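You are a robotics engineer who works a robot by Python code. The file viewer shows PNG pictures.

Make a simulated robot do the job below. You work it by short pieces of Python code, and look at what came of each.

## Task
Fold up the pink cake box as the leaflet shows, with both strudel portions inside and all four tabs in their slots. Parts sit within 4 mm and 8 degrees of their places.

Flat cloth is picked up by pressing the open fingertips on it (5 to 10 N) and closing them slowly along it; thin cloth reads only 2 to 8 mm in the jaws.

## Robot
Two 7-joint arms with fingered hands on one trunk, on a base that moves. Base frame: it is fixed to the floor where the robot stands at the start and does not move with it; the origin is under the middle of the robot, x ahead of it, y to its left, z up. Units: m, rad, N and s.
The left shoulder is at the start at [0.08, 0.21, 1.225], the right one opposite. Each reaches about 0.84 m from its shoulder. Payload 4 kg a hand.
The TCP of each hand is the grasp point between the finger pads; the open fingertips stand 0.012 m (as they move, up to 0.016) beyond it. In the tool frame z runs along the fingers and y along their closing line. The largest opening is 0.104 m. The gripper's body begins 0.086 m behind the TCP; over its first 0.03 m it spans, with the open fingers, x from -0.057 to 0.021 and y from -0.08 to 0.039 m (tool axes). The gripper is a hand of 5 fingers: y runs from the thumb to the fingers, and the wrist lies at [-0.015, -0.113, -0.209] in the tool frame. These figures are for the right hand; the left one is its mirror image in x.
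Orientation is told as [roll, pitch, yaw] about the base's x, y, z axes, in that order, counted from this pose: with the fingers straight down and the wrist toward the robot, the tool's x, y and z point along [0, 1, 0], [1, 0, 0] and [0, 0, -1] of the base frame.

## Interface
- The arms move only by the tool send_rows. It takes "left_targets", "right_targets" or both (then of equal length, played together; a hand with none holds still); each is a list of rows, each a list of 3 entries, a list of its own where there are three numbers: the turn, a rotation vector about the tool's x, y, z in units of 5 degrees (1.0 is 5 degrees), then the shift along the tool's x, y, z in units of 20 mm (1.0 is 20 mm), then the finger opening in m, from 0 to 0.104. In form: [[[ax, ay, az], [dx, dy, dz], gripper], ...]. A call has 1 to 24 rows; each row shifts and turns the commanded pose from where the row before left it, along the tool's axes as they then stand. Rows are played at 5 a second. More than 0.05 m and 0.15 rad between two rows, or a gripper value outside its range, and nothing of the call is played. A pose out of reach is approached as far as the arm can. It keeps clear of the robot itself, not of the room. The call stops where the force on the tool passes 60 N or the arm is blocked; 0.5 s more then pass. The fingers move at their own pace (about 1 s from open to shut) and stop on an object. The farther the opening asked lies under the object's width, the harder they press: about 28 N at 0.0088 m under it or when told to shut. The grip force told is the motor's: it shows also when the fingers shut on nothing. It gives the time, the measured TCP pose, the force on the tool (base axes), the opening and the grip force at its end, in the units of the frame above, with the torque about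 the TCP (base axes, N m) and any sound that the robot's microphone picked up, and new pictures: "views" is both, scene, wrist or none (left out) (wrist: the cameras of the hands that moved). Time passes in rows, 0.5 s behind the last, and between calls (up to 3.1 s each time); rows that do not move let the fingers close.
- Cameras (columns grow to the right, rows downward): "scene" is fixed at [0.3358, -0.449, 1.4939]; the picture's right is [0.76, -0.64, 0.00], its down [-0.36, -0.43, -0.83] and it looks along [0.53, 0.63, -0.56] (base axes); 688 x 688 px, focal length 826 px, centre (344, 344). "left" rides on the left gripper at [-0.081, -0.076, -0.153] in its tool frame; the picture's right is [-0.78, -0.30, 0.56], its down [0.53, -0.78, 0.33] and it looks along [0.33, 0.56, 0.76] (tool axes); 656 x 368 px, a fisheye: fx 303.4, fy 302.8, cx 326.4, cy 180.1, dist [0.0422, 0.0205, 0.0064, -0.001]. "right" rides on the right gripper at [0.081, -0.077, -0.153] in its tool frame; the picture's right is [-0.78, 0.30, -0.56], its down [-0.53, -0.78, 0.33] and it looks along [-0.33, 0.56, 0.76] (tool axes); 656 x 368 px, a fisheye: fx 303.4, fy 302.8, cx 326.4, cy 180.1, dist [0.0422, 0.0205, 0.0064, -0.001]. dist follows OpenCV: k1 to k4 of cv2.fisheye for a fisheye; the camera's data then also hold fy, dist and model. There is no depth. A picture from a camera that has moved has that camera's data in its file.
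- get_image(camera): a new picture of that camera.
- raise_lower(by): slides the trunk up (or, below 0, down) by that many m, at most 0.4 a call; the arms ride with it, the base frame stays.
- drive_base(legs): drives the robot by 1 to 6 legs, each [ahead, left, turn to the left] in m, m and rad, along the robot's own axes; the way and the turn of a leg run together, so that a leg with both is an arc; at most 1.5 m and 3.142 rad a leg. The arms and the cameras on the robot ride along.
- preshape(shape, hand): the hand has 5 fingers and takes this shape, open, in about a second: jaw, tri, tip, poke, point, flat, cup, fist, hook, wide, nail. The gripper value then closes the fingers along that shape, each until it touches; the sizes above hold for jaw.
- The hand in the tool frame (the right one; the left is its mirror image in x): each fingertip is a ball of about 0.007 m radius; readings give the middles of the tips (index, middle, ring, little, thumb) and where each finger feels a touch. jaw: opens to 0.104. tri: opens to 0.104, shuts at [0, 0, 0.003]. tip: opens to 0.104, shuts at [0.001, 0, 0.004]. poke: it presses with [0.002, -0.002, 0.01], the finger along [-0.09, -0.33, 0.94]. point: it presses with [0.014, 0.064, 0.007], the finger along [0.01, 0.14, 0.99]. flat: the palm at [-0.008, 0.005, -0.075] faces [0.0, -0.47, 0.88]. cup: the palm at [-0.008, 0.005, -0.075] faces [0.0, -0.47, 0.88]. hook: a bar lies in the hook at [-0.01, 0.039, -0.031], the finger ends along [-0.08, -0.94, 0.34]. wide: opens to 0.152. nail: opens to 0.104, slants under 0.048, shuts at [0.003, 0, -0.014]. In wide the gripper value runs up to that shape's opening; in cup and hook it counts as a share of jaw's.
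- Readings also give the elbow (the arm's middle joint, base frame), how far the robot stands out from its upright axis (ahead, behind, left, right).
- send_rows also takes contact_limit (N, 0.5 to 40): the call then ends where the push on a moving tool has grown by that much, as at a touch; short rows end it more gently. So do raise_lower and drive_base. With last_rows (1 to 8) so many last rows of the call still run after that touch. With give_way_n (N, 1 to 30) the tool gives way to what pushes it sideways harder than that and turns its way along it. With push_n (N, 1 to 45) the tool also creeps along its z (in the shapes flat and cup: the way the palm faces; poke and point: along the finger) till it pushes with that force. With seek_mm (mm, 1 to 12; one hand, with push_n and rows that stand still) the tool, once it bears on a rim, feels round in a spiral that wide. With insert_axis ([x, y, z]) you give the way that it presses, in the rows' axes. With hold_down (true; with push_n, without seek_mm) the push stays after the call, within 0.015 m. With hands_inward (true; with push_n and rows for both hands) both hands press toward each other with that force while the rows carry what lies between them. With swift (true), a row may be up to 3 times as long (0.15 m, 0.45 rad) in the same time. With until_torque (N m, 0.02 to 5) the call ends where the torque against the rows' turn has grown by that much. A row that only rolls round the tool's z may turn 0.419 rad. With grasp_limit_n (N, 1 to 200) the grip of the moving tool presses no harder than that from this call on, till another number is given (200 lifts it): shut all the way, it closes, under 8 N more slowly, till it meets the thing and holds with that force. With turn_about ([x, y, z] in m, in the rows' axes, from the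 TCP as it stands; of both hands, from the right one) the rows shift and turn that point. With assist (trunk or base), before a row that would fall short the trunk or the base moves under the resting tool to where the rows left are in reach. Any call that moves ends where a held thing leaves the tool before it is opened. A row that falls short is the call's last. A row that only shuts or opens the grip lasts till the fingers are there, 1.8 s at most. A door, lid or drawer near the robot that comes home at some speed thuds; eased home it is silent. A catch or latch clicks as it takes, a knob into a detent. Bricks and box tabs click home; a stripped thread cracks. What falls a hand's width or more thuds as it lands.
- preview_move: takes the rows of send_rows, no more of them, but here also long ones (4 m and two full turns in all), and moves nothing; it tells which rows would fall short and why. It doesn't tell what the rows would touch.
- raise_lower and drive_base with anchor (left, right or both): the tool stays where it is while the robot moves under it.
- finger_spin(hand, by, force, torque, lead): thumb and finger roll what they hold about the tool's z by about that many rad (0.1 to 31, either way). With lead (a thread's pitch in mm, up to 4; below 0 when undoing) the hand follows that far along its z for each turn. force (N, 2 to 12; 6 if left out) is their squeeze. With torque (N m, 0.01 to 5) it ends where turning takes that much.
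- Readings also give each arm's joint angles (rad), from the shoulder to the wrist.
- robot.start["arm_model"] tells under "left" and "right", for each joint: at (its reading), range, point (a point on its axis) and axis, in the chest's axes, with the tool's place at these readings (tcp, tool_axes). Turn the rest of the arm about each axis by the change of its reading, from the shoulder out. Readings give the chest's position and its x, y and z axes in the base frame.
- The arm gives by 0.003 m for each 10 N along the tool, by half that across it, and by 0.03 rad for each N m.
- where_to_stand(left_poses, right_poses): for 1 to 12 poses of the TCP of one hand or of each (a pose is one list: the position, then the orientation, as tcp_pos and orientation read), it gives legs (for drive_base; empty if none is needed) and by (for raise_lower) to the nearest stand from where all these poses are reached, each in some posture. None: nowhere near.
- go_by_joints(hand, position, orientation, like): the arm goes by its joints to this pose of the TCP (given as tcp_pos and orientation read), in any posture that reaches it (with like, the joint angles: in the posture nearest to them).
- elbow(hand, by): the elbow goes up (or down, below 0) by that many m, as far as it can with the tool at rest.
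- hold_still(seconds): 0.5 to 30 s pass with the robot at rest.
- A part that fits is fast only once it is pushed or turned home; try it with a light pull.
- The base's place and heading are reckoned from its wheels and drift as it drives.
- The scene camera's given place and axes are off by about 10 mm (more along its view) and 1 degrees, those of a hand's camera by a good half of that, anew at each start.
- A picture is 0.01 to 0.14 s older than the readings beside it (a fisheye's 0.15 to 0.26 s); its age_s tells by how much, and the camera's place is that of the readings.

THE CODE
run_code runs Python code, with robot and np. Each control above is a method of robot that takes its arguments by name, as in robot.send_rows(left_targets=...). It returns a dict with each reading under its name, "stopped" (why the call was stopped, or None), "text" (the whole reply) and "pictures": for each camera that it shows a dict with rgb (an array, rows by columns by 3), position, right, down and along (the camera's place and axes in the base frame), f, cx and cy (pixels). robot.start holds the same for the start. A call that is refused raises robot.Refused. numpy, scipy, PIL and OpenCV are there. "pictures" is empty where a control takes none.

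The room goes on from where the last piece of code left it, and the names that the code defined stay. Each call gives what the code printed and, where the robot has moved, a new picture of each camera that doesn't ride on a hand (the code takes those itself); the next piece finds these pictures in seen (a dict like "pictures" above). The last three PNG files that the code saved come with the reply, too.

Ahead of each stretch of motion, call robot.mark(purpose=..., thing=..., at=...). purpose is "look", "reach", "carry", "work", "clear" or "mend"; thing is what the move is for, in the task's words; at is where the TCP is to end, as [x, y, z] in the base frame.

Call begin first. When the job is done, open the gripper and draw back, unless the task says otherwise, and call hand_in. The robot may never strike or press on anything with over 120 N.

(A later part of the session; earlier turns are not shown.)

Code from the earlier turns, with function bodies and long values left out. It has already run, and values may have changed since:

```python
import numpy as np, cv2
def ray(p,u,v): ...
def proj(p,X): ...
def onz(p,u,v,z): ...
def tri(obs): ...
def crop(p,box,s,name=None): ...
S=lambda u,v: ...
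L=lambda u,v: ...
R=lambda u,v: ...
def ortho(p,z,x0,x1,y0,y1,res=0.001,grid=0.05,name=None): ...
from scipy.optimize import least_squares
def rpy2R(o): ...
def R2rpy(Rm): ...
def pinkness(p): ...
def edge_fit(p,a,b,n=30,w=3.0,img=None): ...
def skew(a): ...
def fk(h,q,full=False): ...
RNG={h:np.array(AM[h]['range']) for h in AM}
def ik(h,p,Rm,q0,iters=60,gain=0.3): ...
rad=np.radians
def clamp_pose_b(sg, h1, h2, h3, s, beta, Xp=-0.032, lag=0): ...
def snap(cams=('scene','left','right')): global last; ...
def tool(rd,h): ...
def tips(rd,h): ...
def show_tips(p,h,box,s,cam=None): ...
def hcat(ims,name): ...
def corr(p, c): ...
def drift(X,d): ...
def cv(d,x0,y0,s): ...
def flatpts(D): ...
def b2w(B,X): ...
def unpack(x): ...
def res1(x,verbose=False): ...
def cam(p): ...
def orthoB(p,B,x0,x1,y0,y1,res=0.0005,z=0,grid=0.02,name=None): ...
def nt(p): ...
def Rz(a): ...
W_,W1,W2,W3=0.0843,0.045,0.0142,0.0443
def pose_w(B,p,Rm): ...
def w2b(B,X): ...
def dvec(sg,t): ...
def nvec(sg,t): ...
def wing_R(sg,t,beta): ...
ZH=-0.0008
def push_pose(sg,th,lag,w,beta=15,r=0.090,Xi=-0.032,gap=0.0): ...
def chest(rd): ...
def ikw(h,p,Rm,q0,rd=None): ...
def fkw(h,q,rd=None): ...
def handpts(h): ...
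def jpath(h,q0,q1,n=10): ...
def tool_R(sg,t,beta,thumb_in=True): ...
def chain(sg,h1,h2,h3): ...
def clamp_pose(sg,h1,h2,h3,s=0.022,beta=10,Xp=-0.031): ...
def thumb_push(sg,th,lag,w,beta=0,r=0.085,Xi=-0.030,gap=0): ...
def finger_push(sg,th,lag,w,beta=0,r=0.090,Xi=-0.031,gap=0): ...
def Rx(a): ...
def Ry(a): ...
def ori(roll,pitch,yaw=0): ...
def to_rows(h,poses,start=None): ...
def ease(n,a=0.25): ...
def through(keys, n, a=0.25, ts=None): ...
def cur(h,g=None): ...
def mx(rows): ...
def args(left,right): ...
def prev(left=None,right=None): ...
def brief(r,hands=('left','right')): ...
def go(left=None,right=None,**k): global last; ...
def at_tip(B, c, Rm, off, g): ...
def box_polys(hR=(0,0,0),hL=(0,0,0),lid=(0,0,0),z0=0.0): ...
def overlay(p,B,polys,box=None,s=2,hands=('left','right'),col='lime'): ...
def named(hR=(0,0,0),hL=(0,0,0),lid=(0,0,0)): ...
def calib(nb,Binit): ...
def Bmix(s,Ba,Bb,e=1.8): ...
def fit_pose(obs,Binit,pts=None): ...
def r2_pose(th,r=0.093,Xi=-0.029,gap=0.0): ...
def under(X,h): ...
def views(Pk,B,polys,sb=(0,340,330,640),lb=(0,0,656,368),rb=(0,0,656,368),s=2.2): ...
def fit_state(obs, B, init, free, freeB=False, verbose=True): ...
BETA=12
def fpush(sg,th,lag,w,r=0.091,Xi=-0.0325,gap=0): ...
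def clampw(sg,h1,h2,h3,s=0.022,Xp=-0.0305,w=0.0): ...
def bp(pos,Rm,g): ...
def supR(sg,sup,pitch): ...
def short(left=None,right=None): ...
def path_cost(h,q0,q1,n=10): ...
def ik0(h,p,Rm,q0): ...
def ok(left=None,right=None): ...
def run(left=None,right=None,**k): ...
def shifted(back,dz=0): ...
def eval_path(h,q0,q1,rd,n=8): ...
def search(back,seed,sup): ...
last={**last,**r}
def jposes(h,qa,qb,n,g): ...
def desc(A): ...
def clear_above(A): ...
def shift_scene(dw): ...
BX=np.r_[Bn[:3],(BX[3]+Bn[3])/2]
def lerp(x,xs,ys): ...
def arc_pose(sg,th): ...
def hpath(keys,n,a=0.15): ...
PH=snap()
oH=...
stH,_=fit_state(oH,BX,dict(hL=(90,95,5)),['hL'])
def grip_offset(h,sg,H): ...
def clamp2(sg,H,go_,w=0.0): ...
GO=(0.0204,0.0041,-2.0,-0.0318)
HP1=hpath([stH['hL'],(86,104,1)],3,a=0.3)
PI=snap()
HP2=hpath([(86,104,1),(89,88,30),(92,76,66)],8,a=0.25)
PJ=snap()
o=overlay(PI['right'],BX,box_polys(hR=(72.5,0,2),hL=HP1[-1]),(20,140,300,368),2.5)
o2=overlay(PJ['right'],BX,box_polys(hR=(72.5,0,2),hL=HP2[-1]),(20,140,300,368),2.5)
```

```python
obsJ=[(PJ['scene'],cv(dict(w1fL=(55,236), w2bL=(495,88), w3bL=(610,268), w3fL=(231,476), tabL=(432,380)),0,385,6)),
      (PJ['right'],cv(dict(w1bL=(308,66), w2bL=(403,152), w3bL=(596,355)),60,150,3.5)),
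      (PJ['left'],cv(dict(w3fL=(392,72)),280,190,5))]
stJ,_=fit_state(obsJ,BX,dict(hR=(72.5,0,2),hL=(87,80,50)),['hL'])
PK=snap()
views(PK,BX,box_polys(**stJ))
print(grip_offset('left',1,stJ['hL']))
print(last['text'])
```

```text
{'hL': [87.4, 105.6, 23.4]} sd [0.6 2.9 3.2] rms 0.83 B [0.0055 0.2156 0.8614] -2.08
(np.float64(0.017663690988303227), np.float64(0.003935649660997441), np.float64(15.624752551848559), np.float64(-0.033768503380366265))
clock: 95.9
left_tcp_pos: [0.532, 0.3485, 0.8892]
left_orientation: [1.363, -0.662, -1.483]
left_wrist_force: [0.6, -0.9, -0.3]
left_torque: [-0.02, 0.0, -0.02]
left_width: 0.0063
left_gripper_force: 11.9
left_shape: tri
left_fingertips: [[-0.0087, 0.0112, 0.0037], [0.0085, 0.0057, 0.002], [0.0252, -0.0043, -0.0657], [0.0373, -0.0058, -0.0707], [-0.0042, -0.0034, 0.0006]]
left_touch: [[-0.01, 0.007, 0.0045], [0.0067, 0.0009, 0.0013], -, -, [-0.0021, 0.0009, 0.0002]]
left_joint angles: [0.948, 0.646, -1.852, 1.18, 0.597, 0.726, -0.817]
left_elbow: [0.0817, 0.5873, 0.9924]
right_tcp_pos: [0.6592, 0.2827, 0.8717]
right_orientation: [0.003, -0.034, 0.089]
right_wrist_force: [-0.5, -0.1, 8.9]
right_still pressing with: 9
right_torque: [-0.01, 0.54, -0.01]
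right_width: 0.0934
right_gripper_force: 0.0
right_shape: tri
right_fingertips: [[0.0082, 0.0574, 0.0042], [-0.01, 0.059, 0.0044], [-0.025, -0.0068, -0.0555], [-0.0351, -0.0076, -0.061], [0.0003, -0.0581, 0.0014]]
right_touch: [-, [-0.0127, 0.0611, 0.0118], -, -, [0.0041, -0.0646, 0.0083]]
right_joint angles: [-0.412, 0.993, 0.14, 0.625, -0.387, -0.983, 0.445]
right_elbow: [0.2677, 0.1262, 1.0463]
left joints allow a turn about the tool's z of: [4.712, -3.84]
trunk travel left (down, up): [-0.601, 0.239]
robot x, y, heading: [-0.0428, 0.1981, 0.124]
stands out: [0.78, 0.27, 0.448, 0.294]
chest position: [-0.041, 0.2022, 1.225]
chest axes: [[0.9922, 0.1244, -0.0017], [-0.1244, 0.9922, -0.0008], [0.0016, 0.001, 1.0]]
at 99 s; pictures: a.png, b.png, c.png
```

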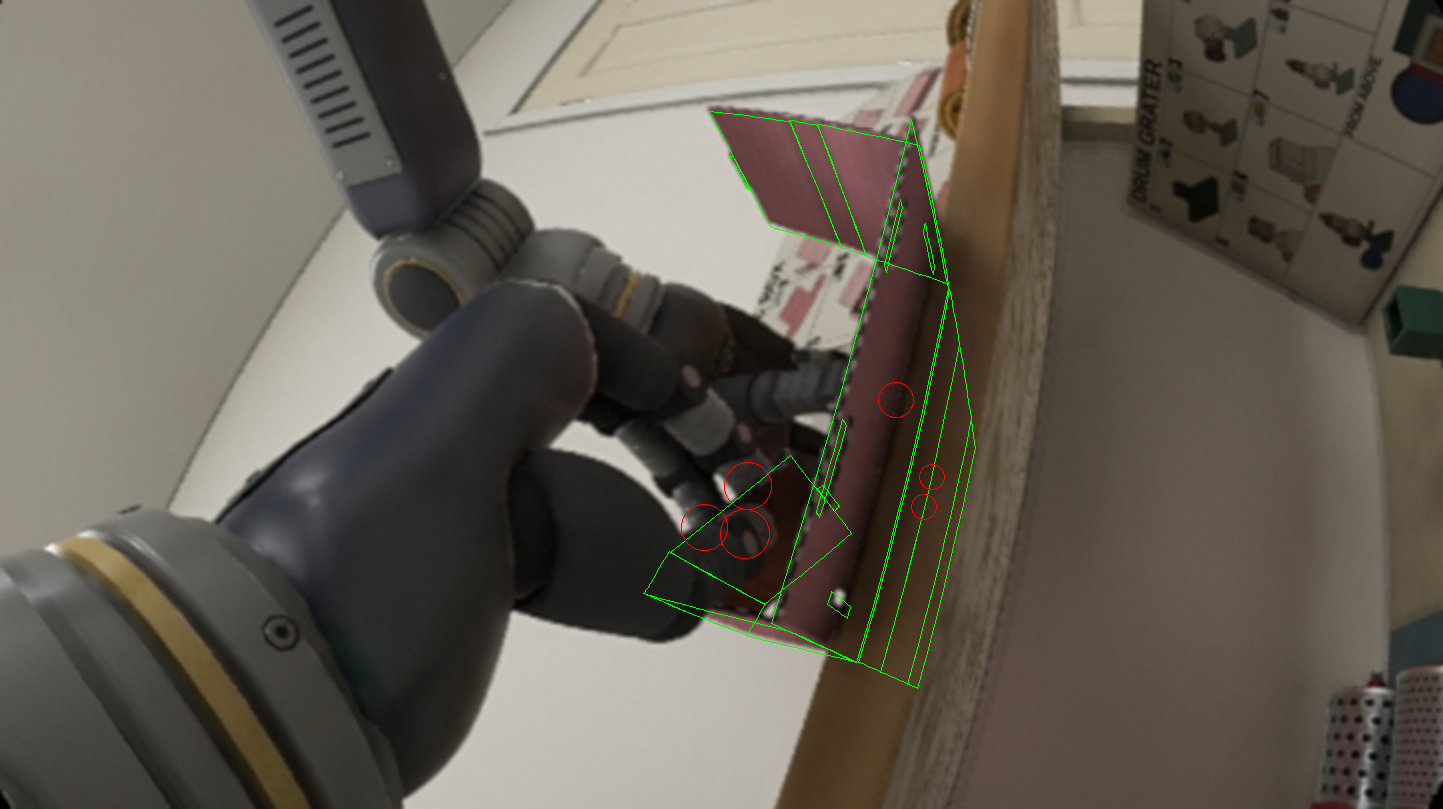

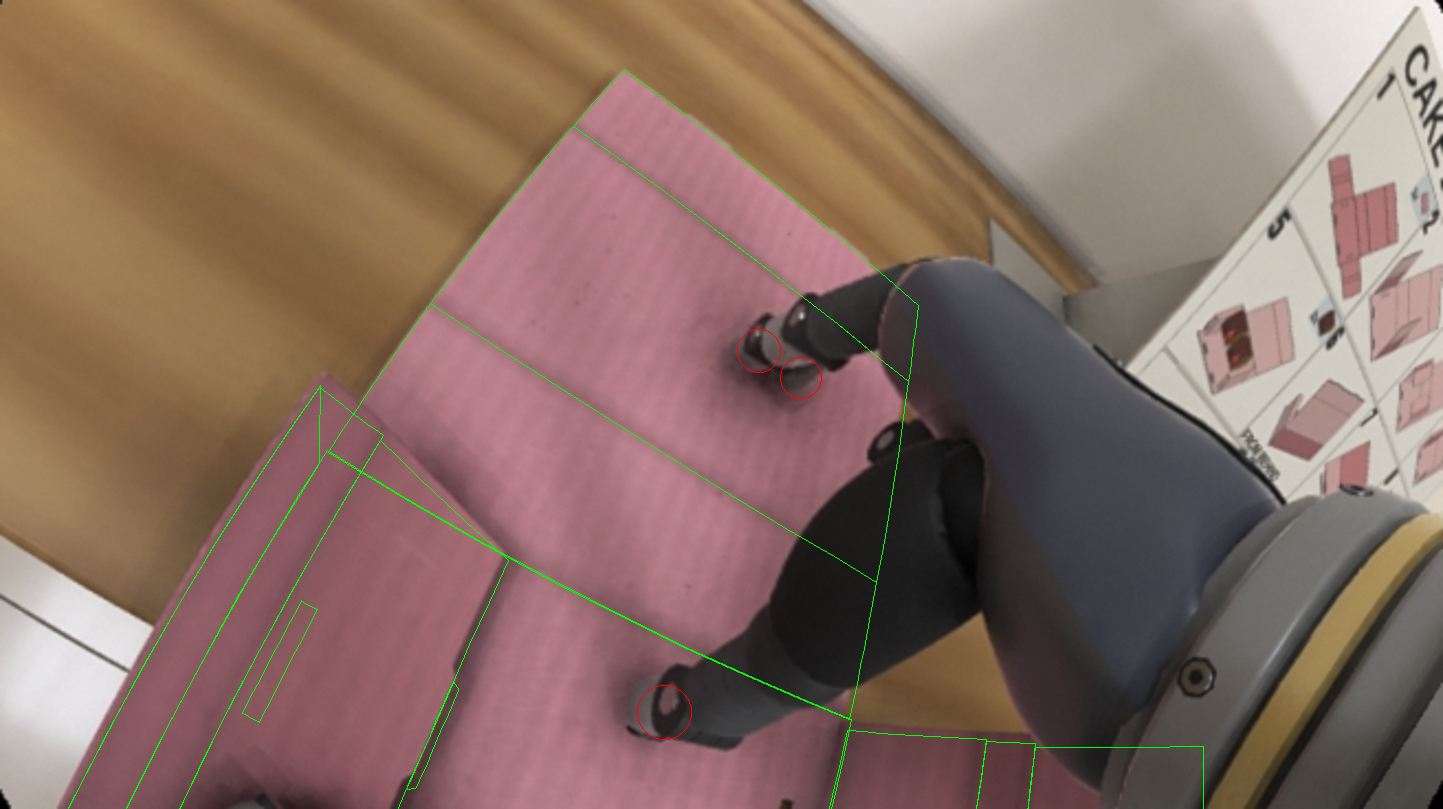

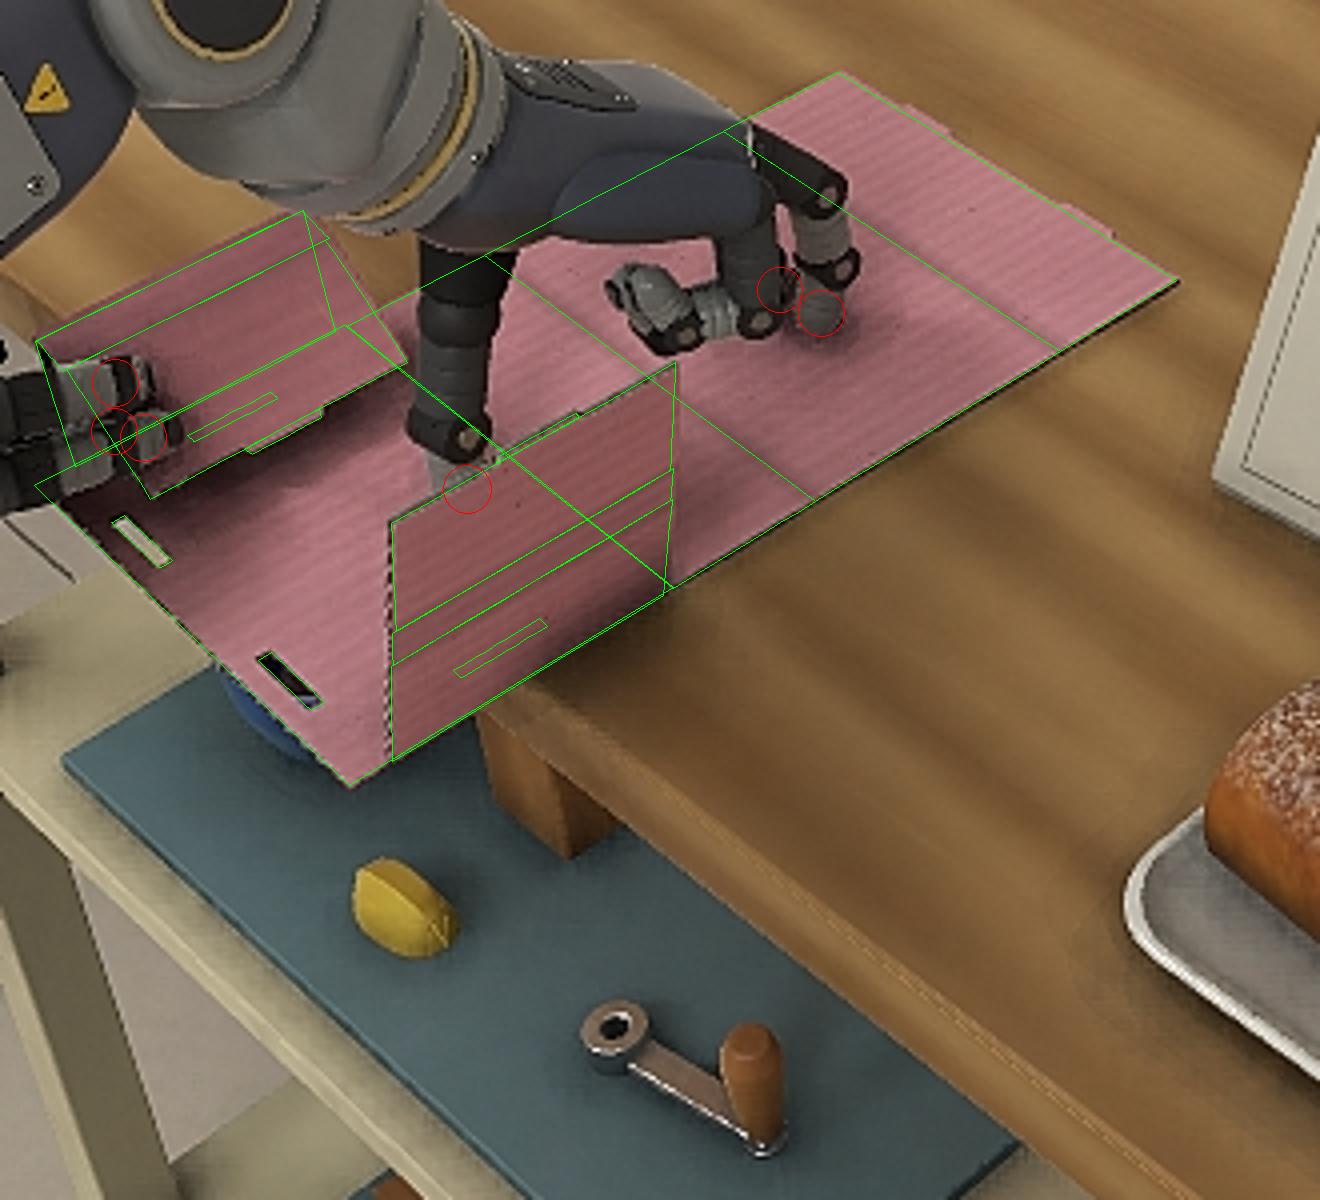

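```python
from PIL import ImageEnhance
def enh(im,g=1.6,c=1.4): return ImageEnhance.Contrast(ImageEnhance.Brightness(im).enhance(g)).enhance(c)
enh(crop(PK['scene'],(0,380,130,490),9),1.3).save('a.png')
enh(crop(PK['right'],(20,150,280,368),5),1.4).save('b.png')
enh(crop(PK['left'],(270,180,430,320),8),2.2).save('c.png')
```

```text
at 99 s; pictures: a.png, b.png, c.png
```

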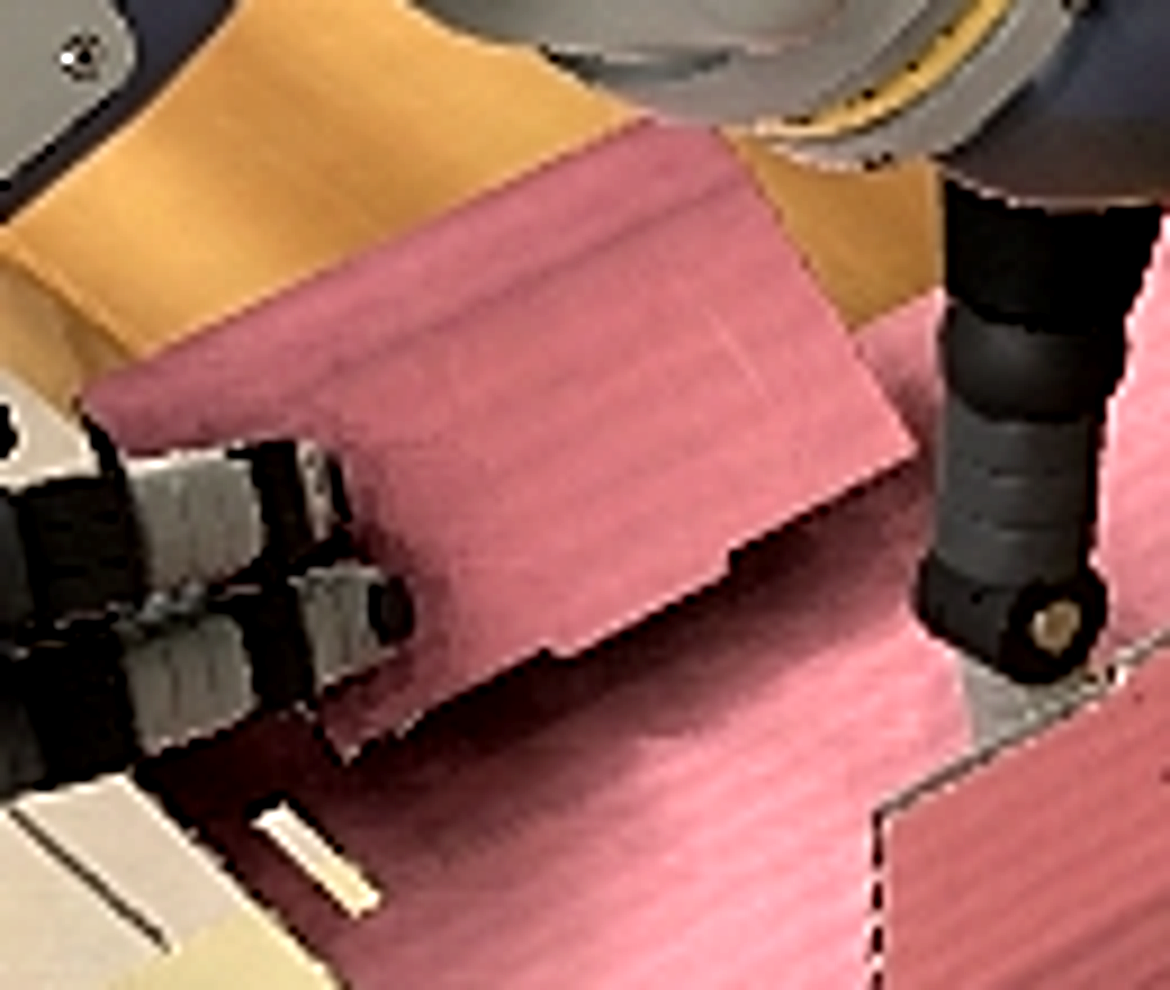

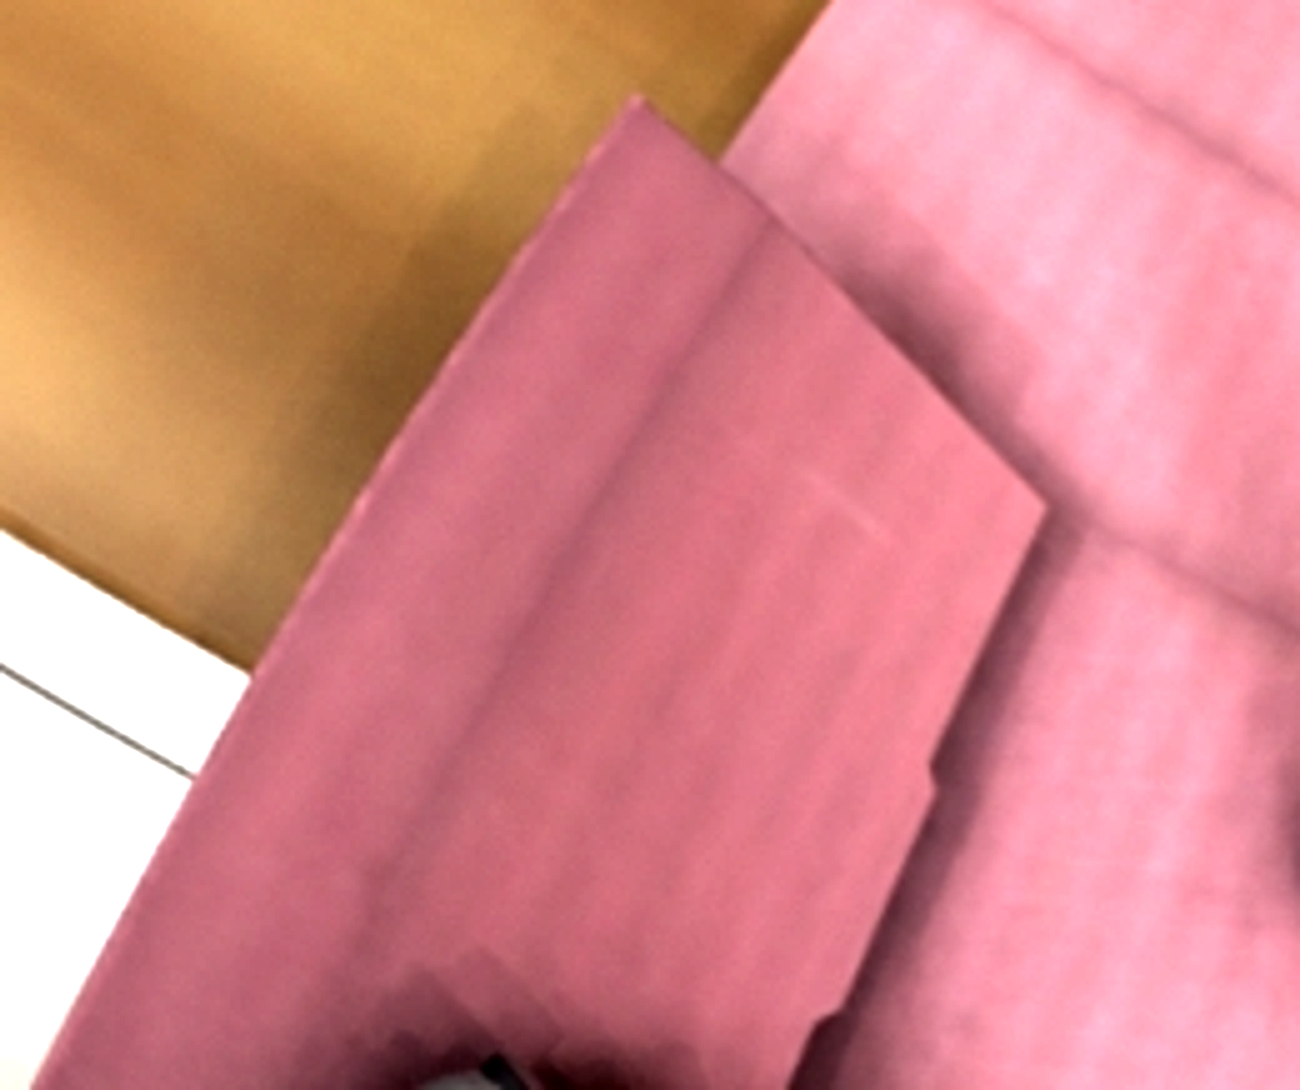

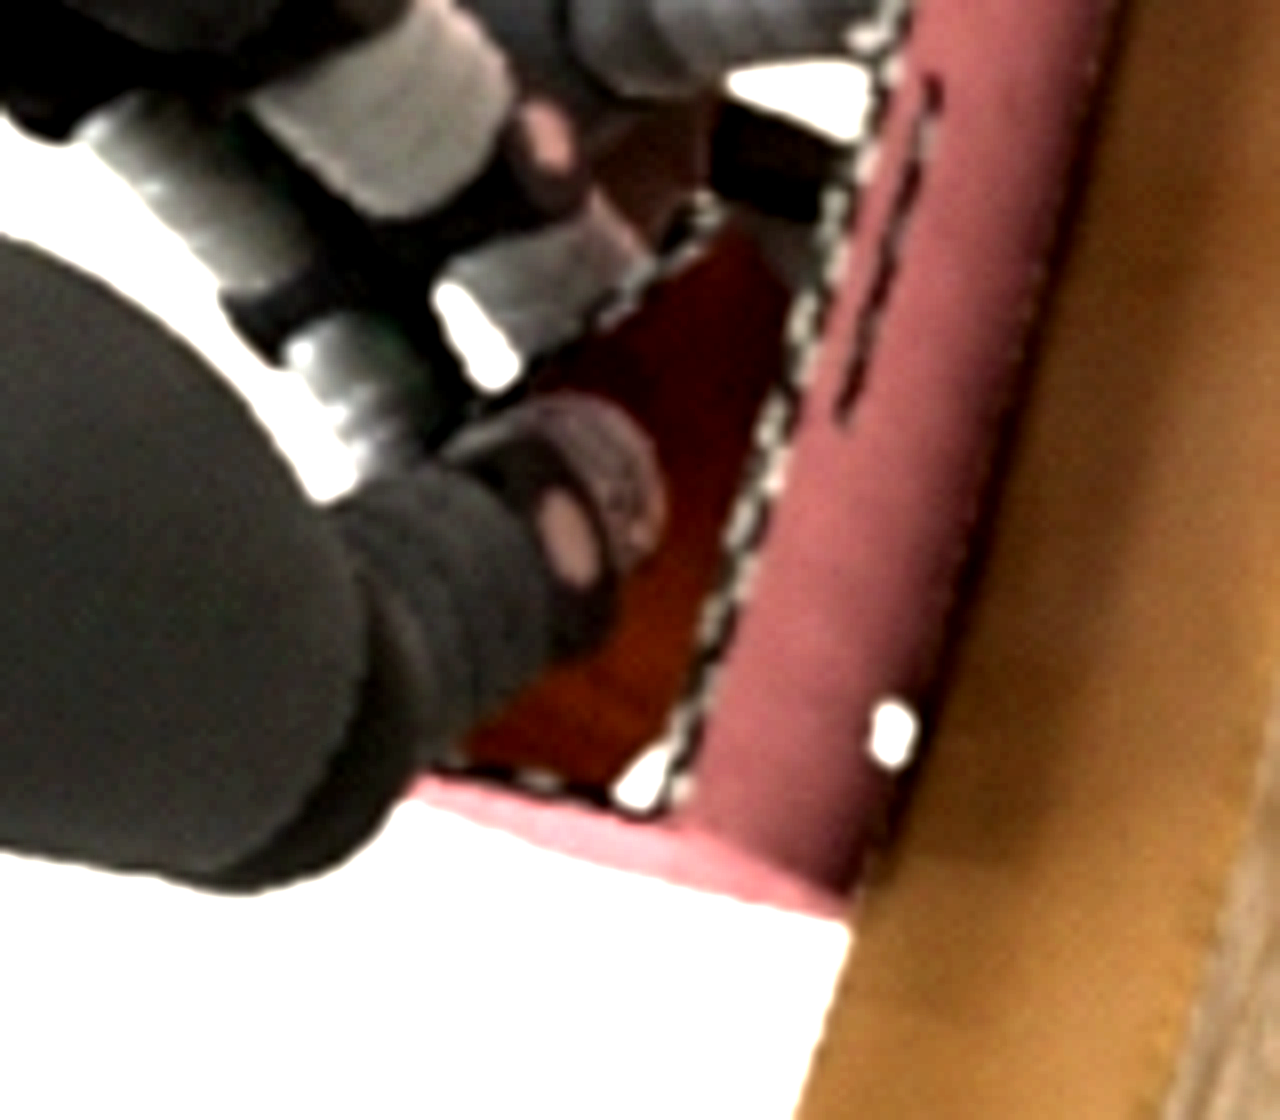

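```python
def tipoff(sg,w):
    m=-sg  # right hand: index at +x
    return np.array([m*0.0085,0.007+0.485*w,0.004]),np.array([-m*0.0092,0.007+0.5*w,0.004]),np.array([0.0,-0.008-0.483*w,0.002])
def sq_pose(sg,T,I,Xc=-0.024,beta=12):
    # T, I: (outward Y, z) of the thumb's and the index's tip centres in the box frame
    T=np.array([sg*T[0],T[1]]);I=np.array([sg*I[0],I[1]])
    def res(x):
        Rm=tool_R(sg,x[0],beta); i,m,t=tipoff(sg,x[1]); return (Rm@(i-t))[1:]-(I-T)
    s=least_squares(res,[rad(250),0.04]); t_,w=s.x; Rm=tool_R(sg,t_,beta); i,m,t=tipoff(sg,w)
    p=np.array([Xc,*I])-Rm@i
    return (*pose_w(BX,p,Rm),float(w)),np.degrees(t_)-180
def idx_on(H,s=0.033,gap=0):
    p1,p2,p3,p4,a3=chain(1,*H); c=p3+s*dvec(1,a3)-(0.0078+gap)*nvec(1,a3); return c[1:]
def thumb_on(h1,z=0.028,gap=0):
    t=rad(h1); r=(z-ZH+(0.0078+gap)*np.cos(t))/np.sin(t); c=np.array([0,W_,ZH])+r*dvec(1,t)-(0.0078+gap)*nvec(1,t); return c[1:]
def floor_state(Yt,h1=90,L=W3+0.0025):
    def res(x):
        p1,p2,p3,p4,a3=chain(1,h1,*x); return ((p3+L*dvec(1,a3))[1:]-[Yt,0])*1000
    return (h1,*least_squares(res,[100,60]).x)
for H in [(83,68,0),(86,82,12),(88,95,24),(90,110,30)]+[floor_state(y) for y in (0.045,0.05,0.055,0.06,0.065,0.07)]+[(90,90,90)]:
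    I=idx_on(H);T=thumb_on(H[0]); ps,phi=sq_pose(1,T,I)
    print(np.round(H,0),'I',(I*1000).round(1),'T',(T*1000).round(1),'phi',round(phi),'w',round(ps[2],4),'tip',(chain(1,*H)[3][1:]*1000).round(1))
print((w2b(BX,tips(last,'left'))*1000).round(1))
q=np.array(last['left_joint angles'])
for H in [(83,68,0),(88,95,24),(90,110,30),floor_state(0.06),(90,90,90)]:
    ps,phi=sq_pose(1,thumb_on(H[0]),idx_on(H)); q,e,pts=ikw('left',ps[0],ps[1],q); print(round(phi),q.round(2),round(e,4),'elbow',nt(pts[3]).round(2))
print(RNG['left'])
```

```text
[83 68  0] I [52.3 73.6] T [95.7 28. ] phi 36 w 0.0489 tip [38.6 72.2]
[86 82 12] I [40.5 54.8] T [94.1 28. ] phi 55 w 0.0458 tip [29.2 47. ]
[88 95 24] I [38.7 35.4] T [93.1 28. ] phi 73 w 0.0405 tip [32.2 23.3]
[ 90 110  30] I [43.8 19.1] T [92.1 28. ] phi 90 w 0.0345 tip [42.5  5.4]
[ 90. 112.  34.] I [46.2 15.8] T [92.1 28. ] phi 94 w 0.0327 tip [46.4  2.1]
[90. 98. 56.] I [48.9 15.8] T [92.1 28. ] phi 95 w 0.03 tip [51.1  2.3]
[90. 90. 72.] I [52.1 15.6] T [92.1 28. ] phi 95 w 0.0269 tip [55.8  2.4]
[90. 84. 83.] I [55.4 15.2] T [92.1 28. ] phi 96 w 0.0237 tip [60.5  2.4]
[90. 81. 93.] I [58.8 14.6] T [92.1 28. ] phi 98 w 0.0205 tip [65.3  2.5]
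[ 90.  79. 100.] I [62.3 13.9] T [92.1 28. ] phi 100 w 0.0174 tip [70.   2.5]
[90 90 90] I [62.3 11.2] T [92.1 28. ] phi 105 w 0.0187 tip [70.1 -0.1]
[[-34.9  46.5  27.3]
 [-33.   61.4  37.5]
 [-95.7  88.1  55.3]
 [-98.1  97.2  64.5]
 [-37.   61.1  22.4]]
36 [ 0.91  0.42 -1.45  1.1   0.14  0.81 -0.35] 0.0 elbow [-0.48  0.52  0.95]
73 [ 1.04  0.51 -1.58  1.35 -0.41  0.35 -0.31] 0.0 elbow [-0.48  0.55  0.96]
90 [ 1.    0.67 -1.72  1.44 -0.6   0.09 -0.19] 0.0 elbow [-0.45  0.58  0.99]
96 [ 0.98  0.77 -1.79  1.46 -0.59 -0.01 -0.17] 0.0 elbow [-0.44  0.6   1.01]
105 [ 0.92  0.88 -1.86  1.5  -0.34 -0.15 -0.4 ] 0.0 elbow [-0.41  0.61  1.04]
[[-1.8675   1.8675 ]
 [-1.15192  2.16421]
 [-2.56563  2.56563]
 [ 0.03491  2.56563]
 [-2.86234  2.86234]
 [-2.00713  2.00713]
 [-3.00197  3.00197]]
at 99 s; pictures: none, as the robot has not moved
```

```python
p0,Rm0,_=cur('left'); XW=Rz(BX[3])@np.array([1.,0,0])
Hr=(83,68,0)
k3,_=sq_pose(1,thumb_on(83,gap=0.007),idx_on(Hr,gap=0.010),Xc=-0.062)
keys=[(p0,Rm0,0.012),(p0-0.006*XW,Rm0,0.016),(p0-0.026*XW,Rm0,0.02),k3]
A=[(p0,Rm0,0.013)]+through(keys,9,ts=[0,0.15,0.45,1])
for p,Rm,g in A:
    i,m,t=tipoff(1,g); print((w2b(BX,[p+Rm@i,p+Rm@m,p+Rm@t])*1000).round(0).tolist(),round(g,3))
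print(short(left=A))
robot.mark(purpose='reach',thing='left inner wall of the cake box',at=k3[0].tolist())
r=run(left=A)
PL=snap(); views(PL,BX,box_polys(hR=(72.5,0,2),hL=Hr))
```

```text
[[-35.0, 45.0, 29.0], [-31.0, 55.0, 43.0], [-35.0, 72.0, 19.0]] 0.013
[[-36.0, 45.0, 29.0], [-33.0, 55.0, 43.0], [-36.0, 72.0, 19.0]] 0.013
[[-41.0, 44.0, 30.0], [-37.0, 54.0, 43.0], [-41.0, 73.0, 18.0]] 0.016
[[-52.0, 43.0, 30.0], [-48.0, 53.0, 44.0], [-52.0, 74.0, 17.0]] 0.018
[[-60.0, 42.0, 31.0], [-57.0, 53.0, 45.0], [-60.0, 75.0, 17.0]] 0.02
[[-62.0, 41.0, 37.0], [-58.0, 52.0, 50.0], [-62.0, 78.0, 15.0]] 0.028
[[-63.0, 43.0, 47.0], [-59.0, 55.0, 60.0], [-63.0, 84.0, 16.0]] 0.037
[[-63.0, 48.0, 62.0], [-59.0, 61.0, 73.0], [-63.0, 92.0, 21.0]] 0.046
[[-62.0, 54.0, 76.0], [-59.0, 68.0, 86.0], [-62.0, 99.0, 25.0]] 0.054
[[-62.0, 57.0, 82.0], [-58.0, 71.0, 92.0], [-62.0, 103.0, 28.0]] 0.057
(['every row is in reach'], {'left_targets': (np.float64(0.0114), np.float64(0.082))})
  left miss mm [ 2.9 -0.5  0.4] deg [-0.3 -0.  -0.4]
t 104.0 stopped: None
  left nt [-0.0528  0.3007  0.92  ] F [0.7, -0.2, -1.5] T [-0.01, 0.0, -0.01] w 0.055 grip 0.1 q [1.096, 0.614, -1.951, 1.236, 0.661, 0.922, -0.634]
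  right nt [0.0887 0.1965 0.8716] F [-1.4, 0.5, 8.5] T [-0.03, 0.41, 0.03] w 0.0928 grip 0.0 q [-0.412, 0.995, 0.14, 0.625, -0.387, -0.983, 0.445]
  > right_still pressing with: 9
  > right_touch: [-, [-0.0118, 0.0618, 0.0116], -, -, [0.0035, -0.0649, 0.0075]]
  > left joints allow a turn about the tool's z of: [5.061, -3.316]
at 104 s; pictures: scene, a.png, b.png, c.png
```

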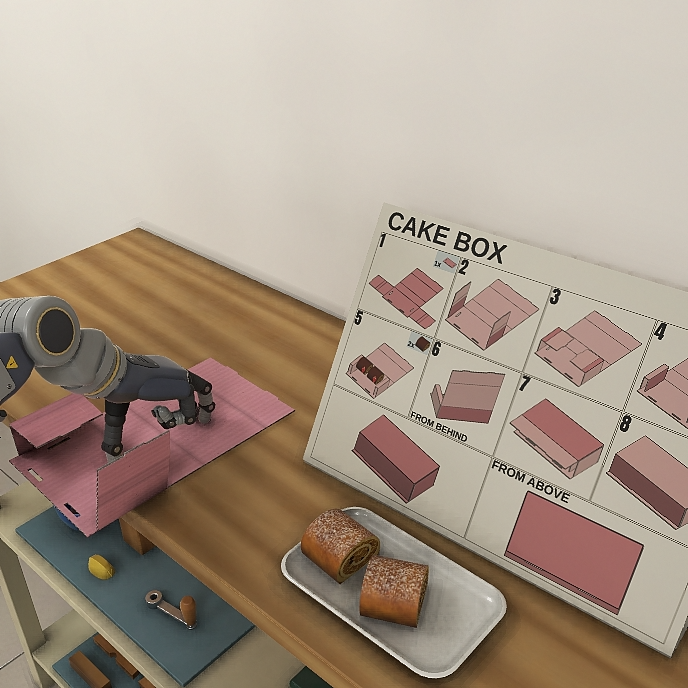

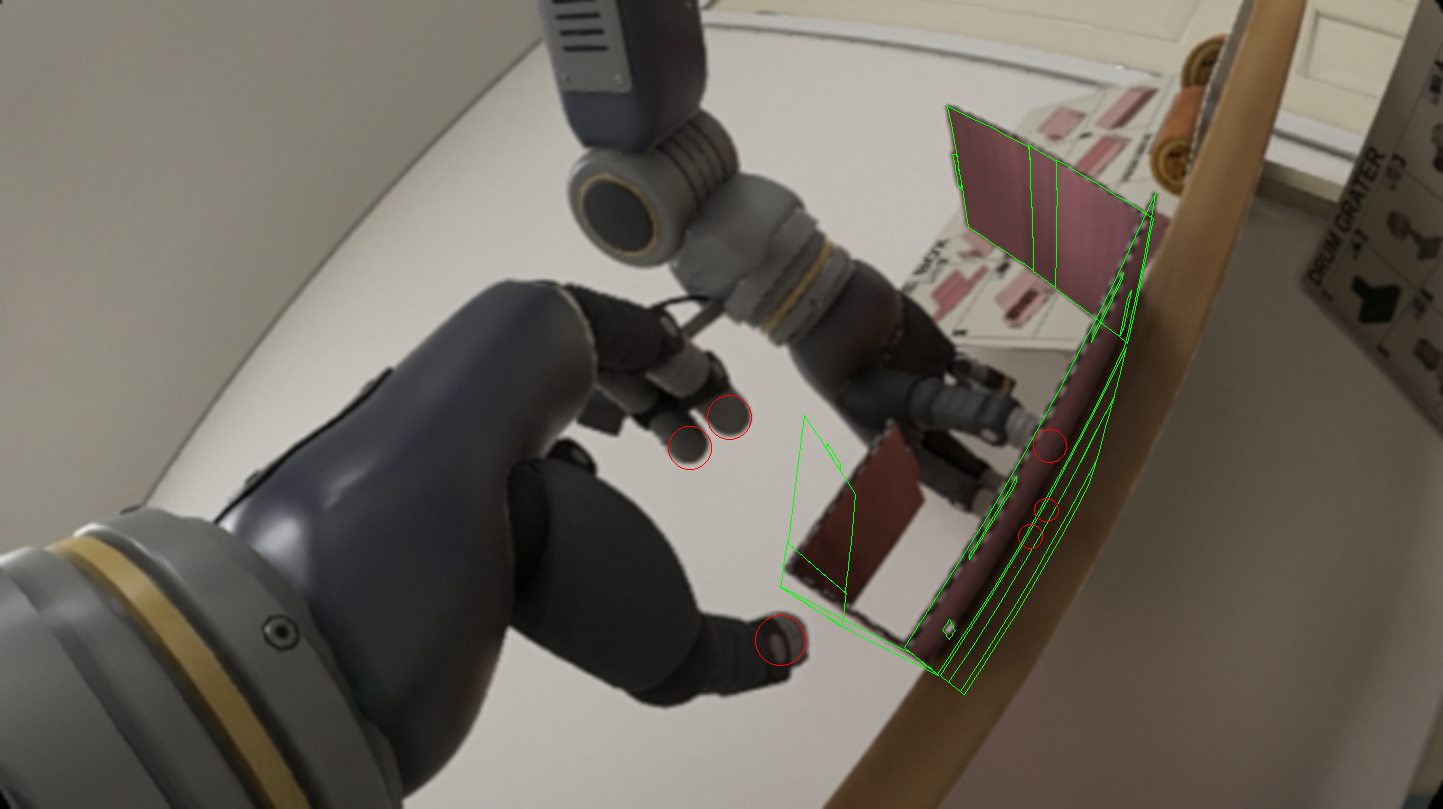

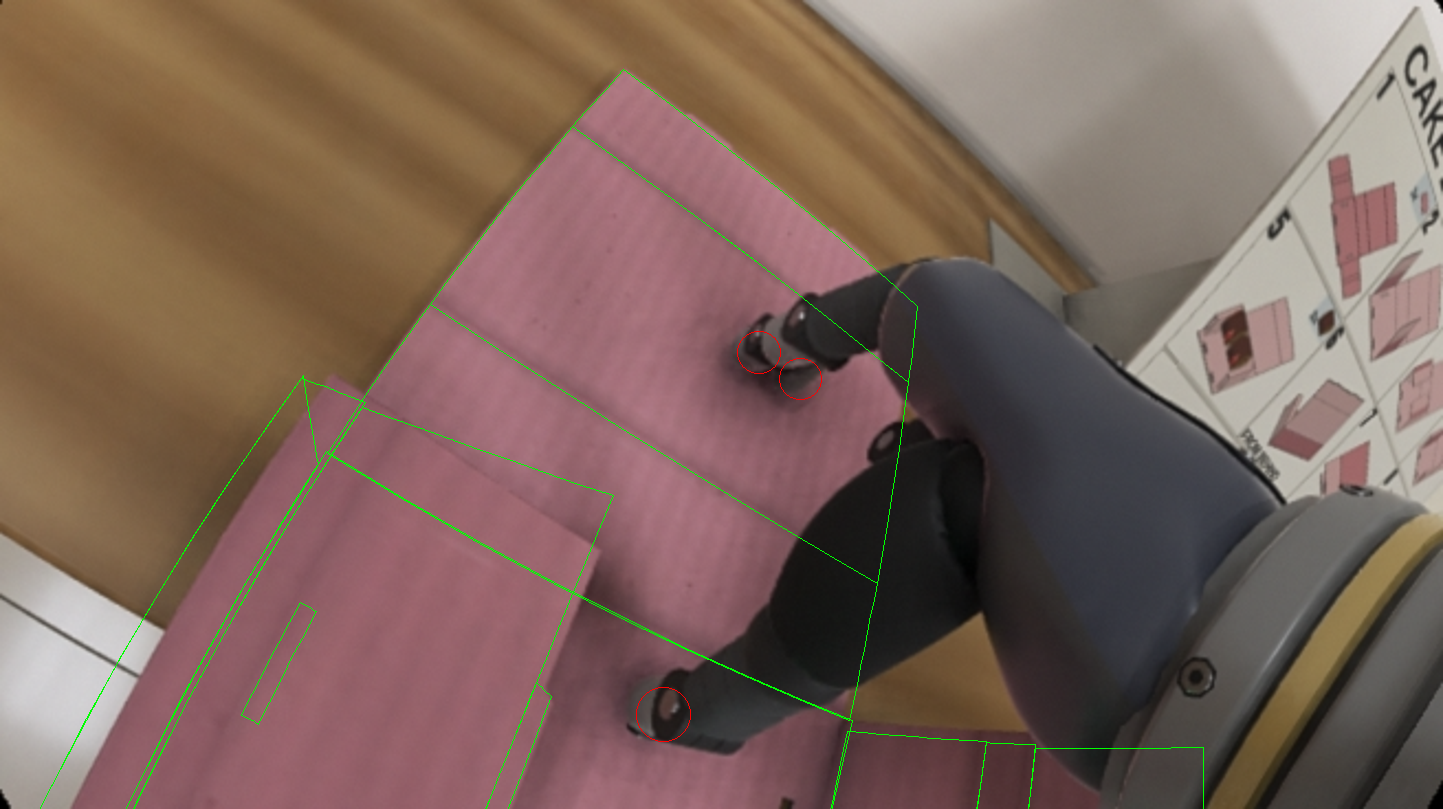

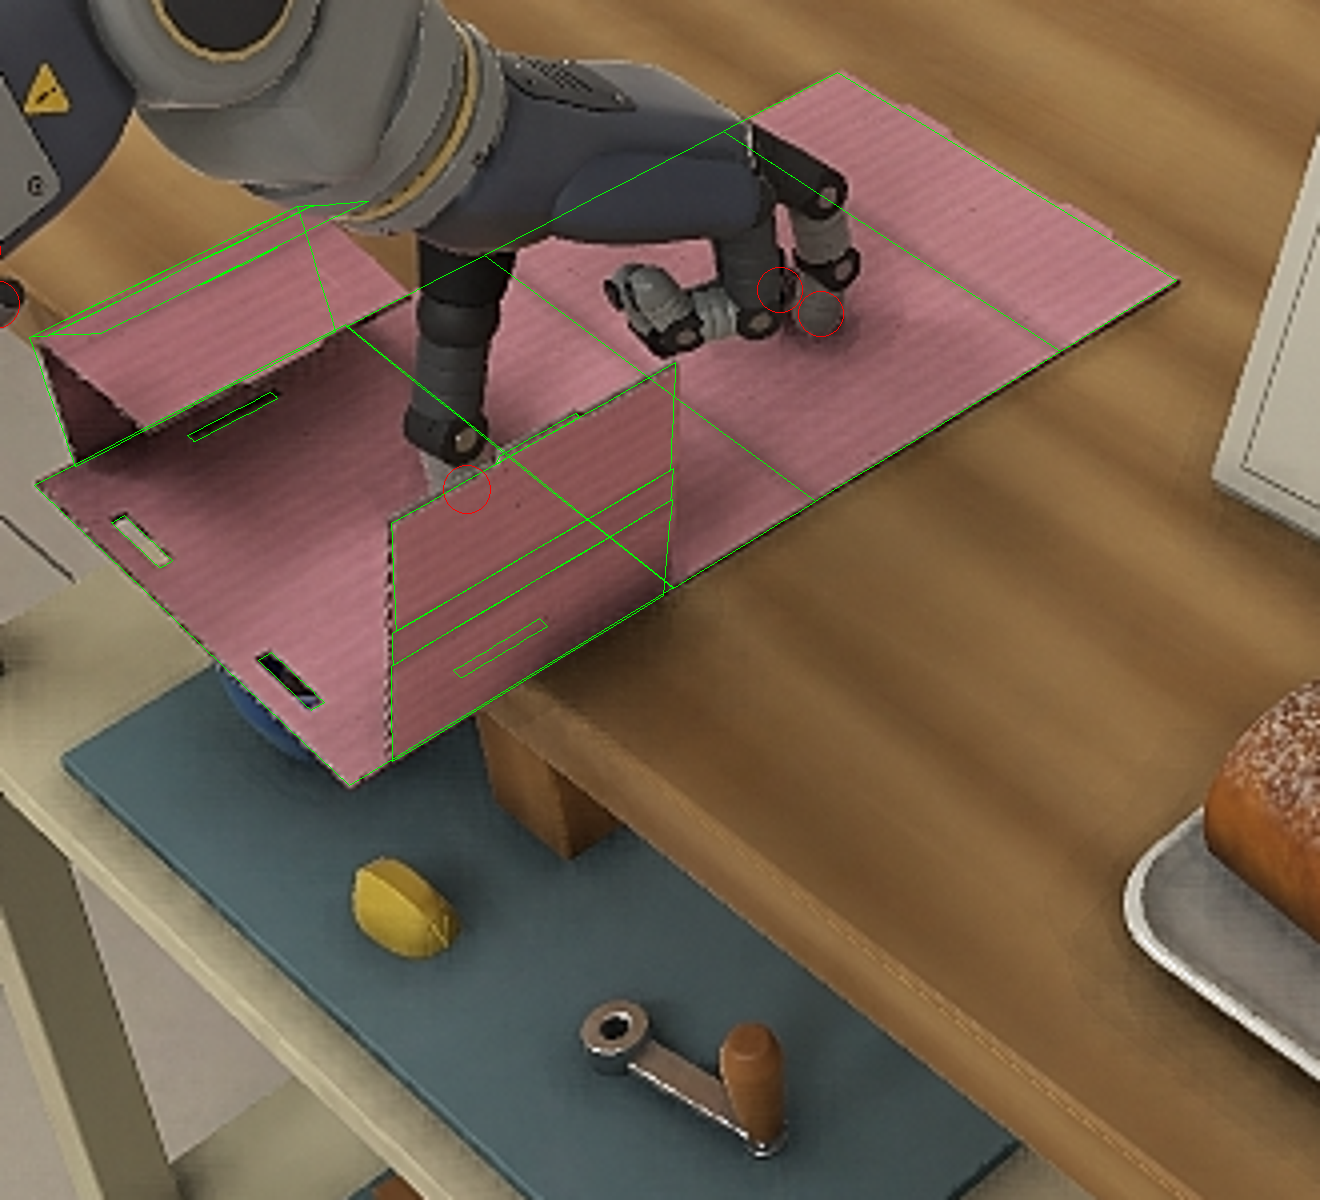

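```python
obsL=[(PL['scene'],cv(dict(w1fL=(42,345),w3fL=(141,432),w3bL=(414,292),w0fL=(76,464)),0,340,4)),
      (PL['right'],cv(dict(w1bL=(333,375),w3bL=(600,551)),0,0,2.2)),
      (PL['left'],cv(dict(w1fL=(786,570),w3fL=(891,421),w3bL=(925,499),w0fL=(908,648)),0,0,2.2))]
stL,_=fit_state(obsL,BX,dict(hR=(72.5,0,2),hL=(90,95,2)),['hL'])
overlay(PL['left'],BX,box_polys(**stL),(340,170,480,320),8).save('a.png')
enh(crop(PL['left'],(340,170,480,320),8),1.5).save('b.png')
overlay(PL['scene'],BX,box_polys(**stL),(0,380,130,490),9).save('c.png')
```

```text
{'hL': [88.6, 73.7, 24.0]} sd [0.6 4.2 5.1] rms 0.99 B [0.0055 0.2156 0.8614] -2.08
at 104 s; pictures: a.png, b.png, c.png
```

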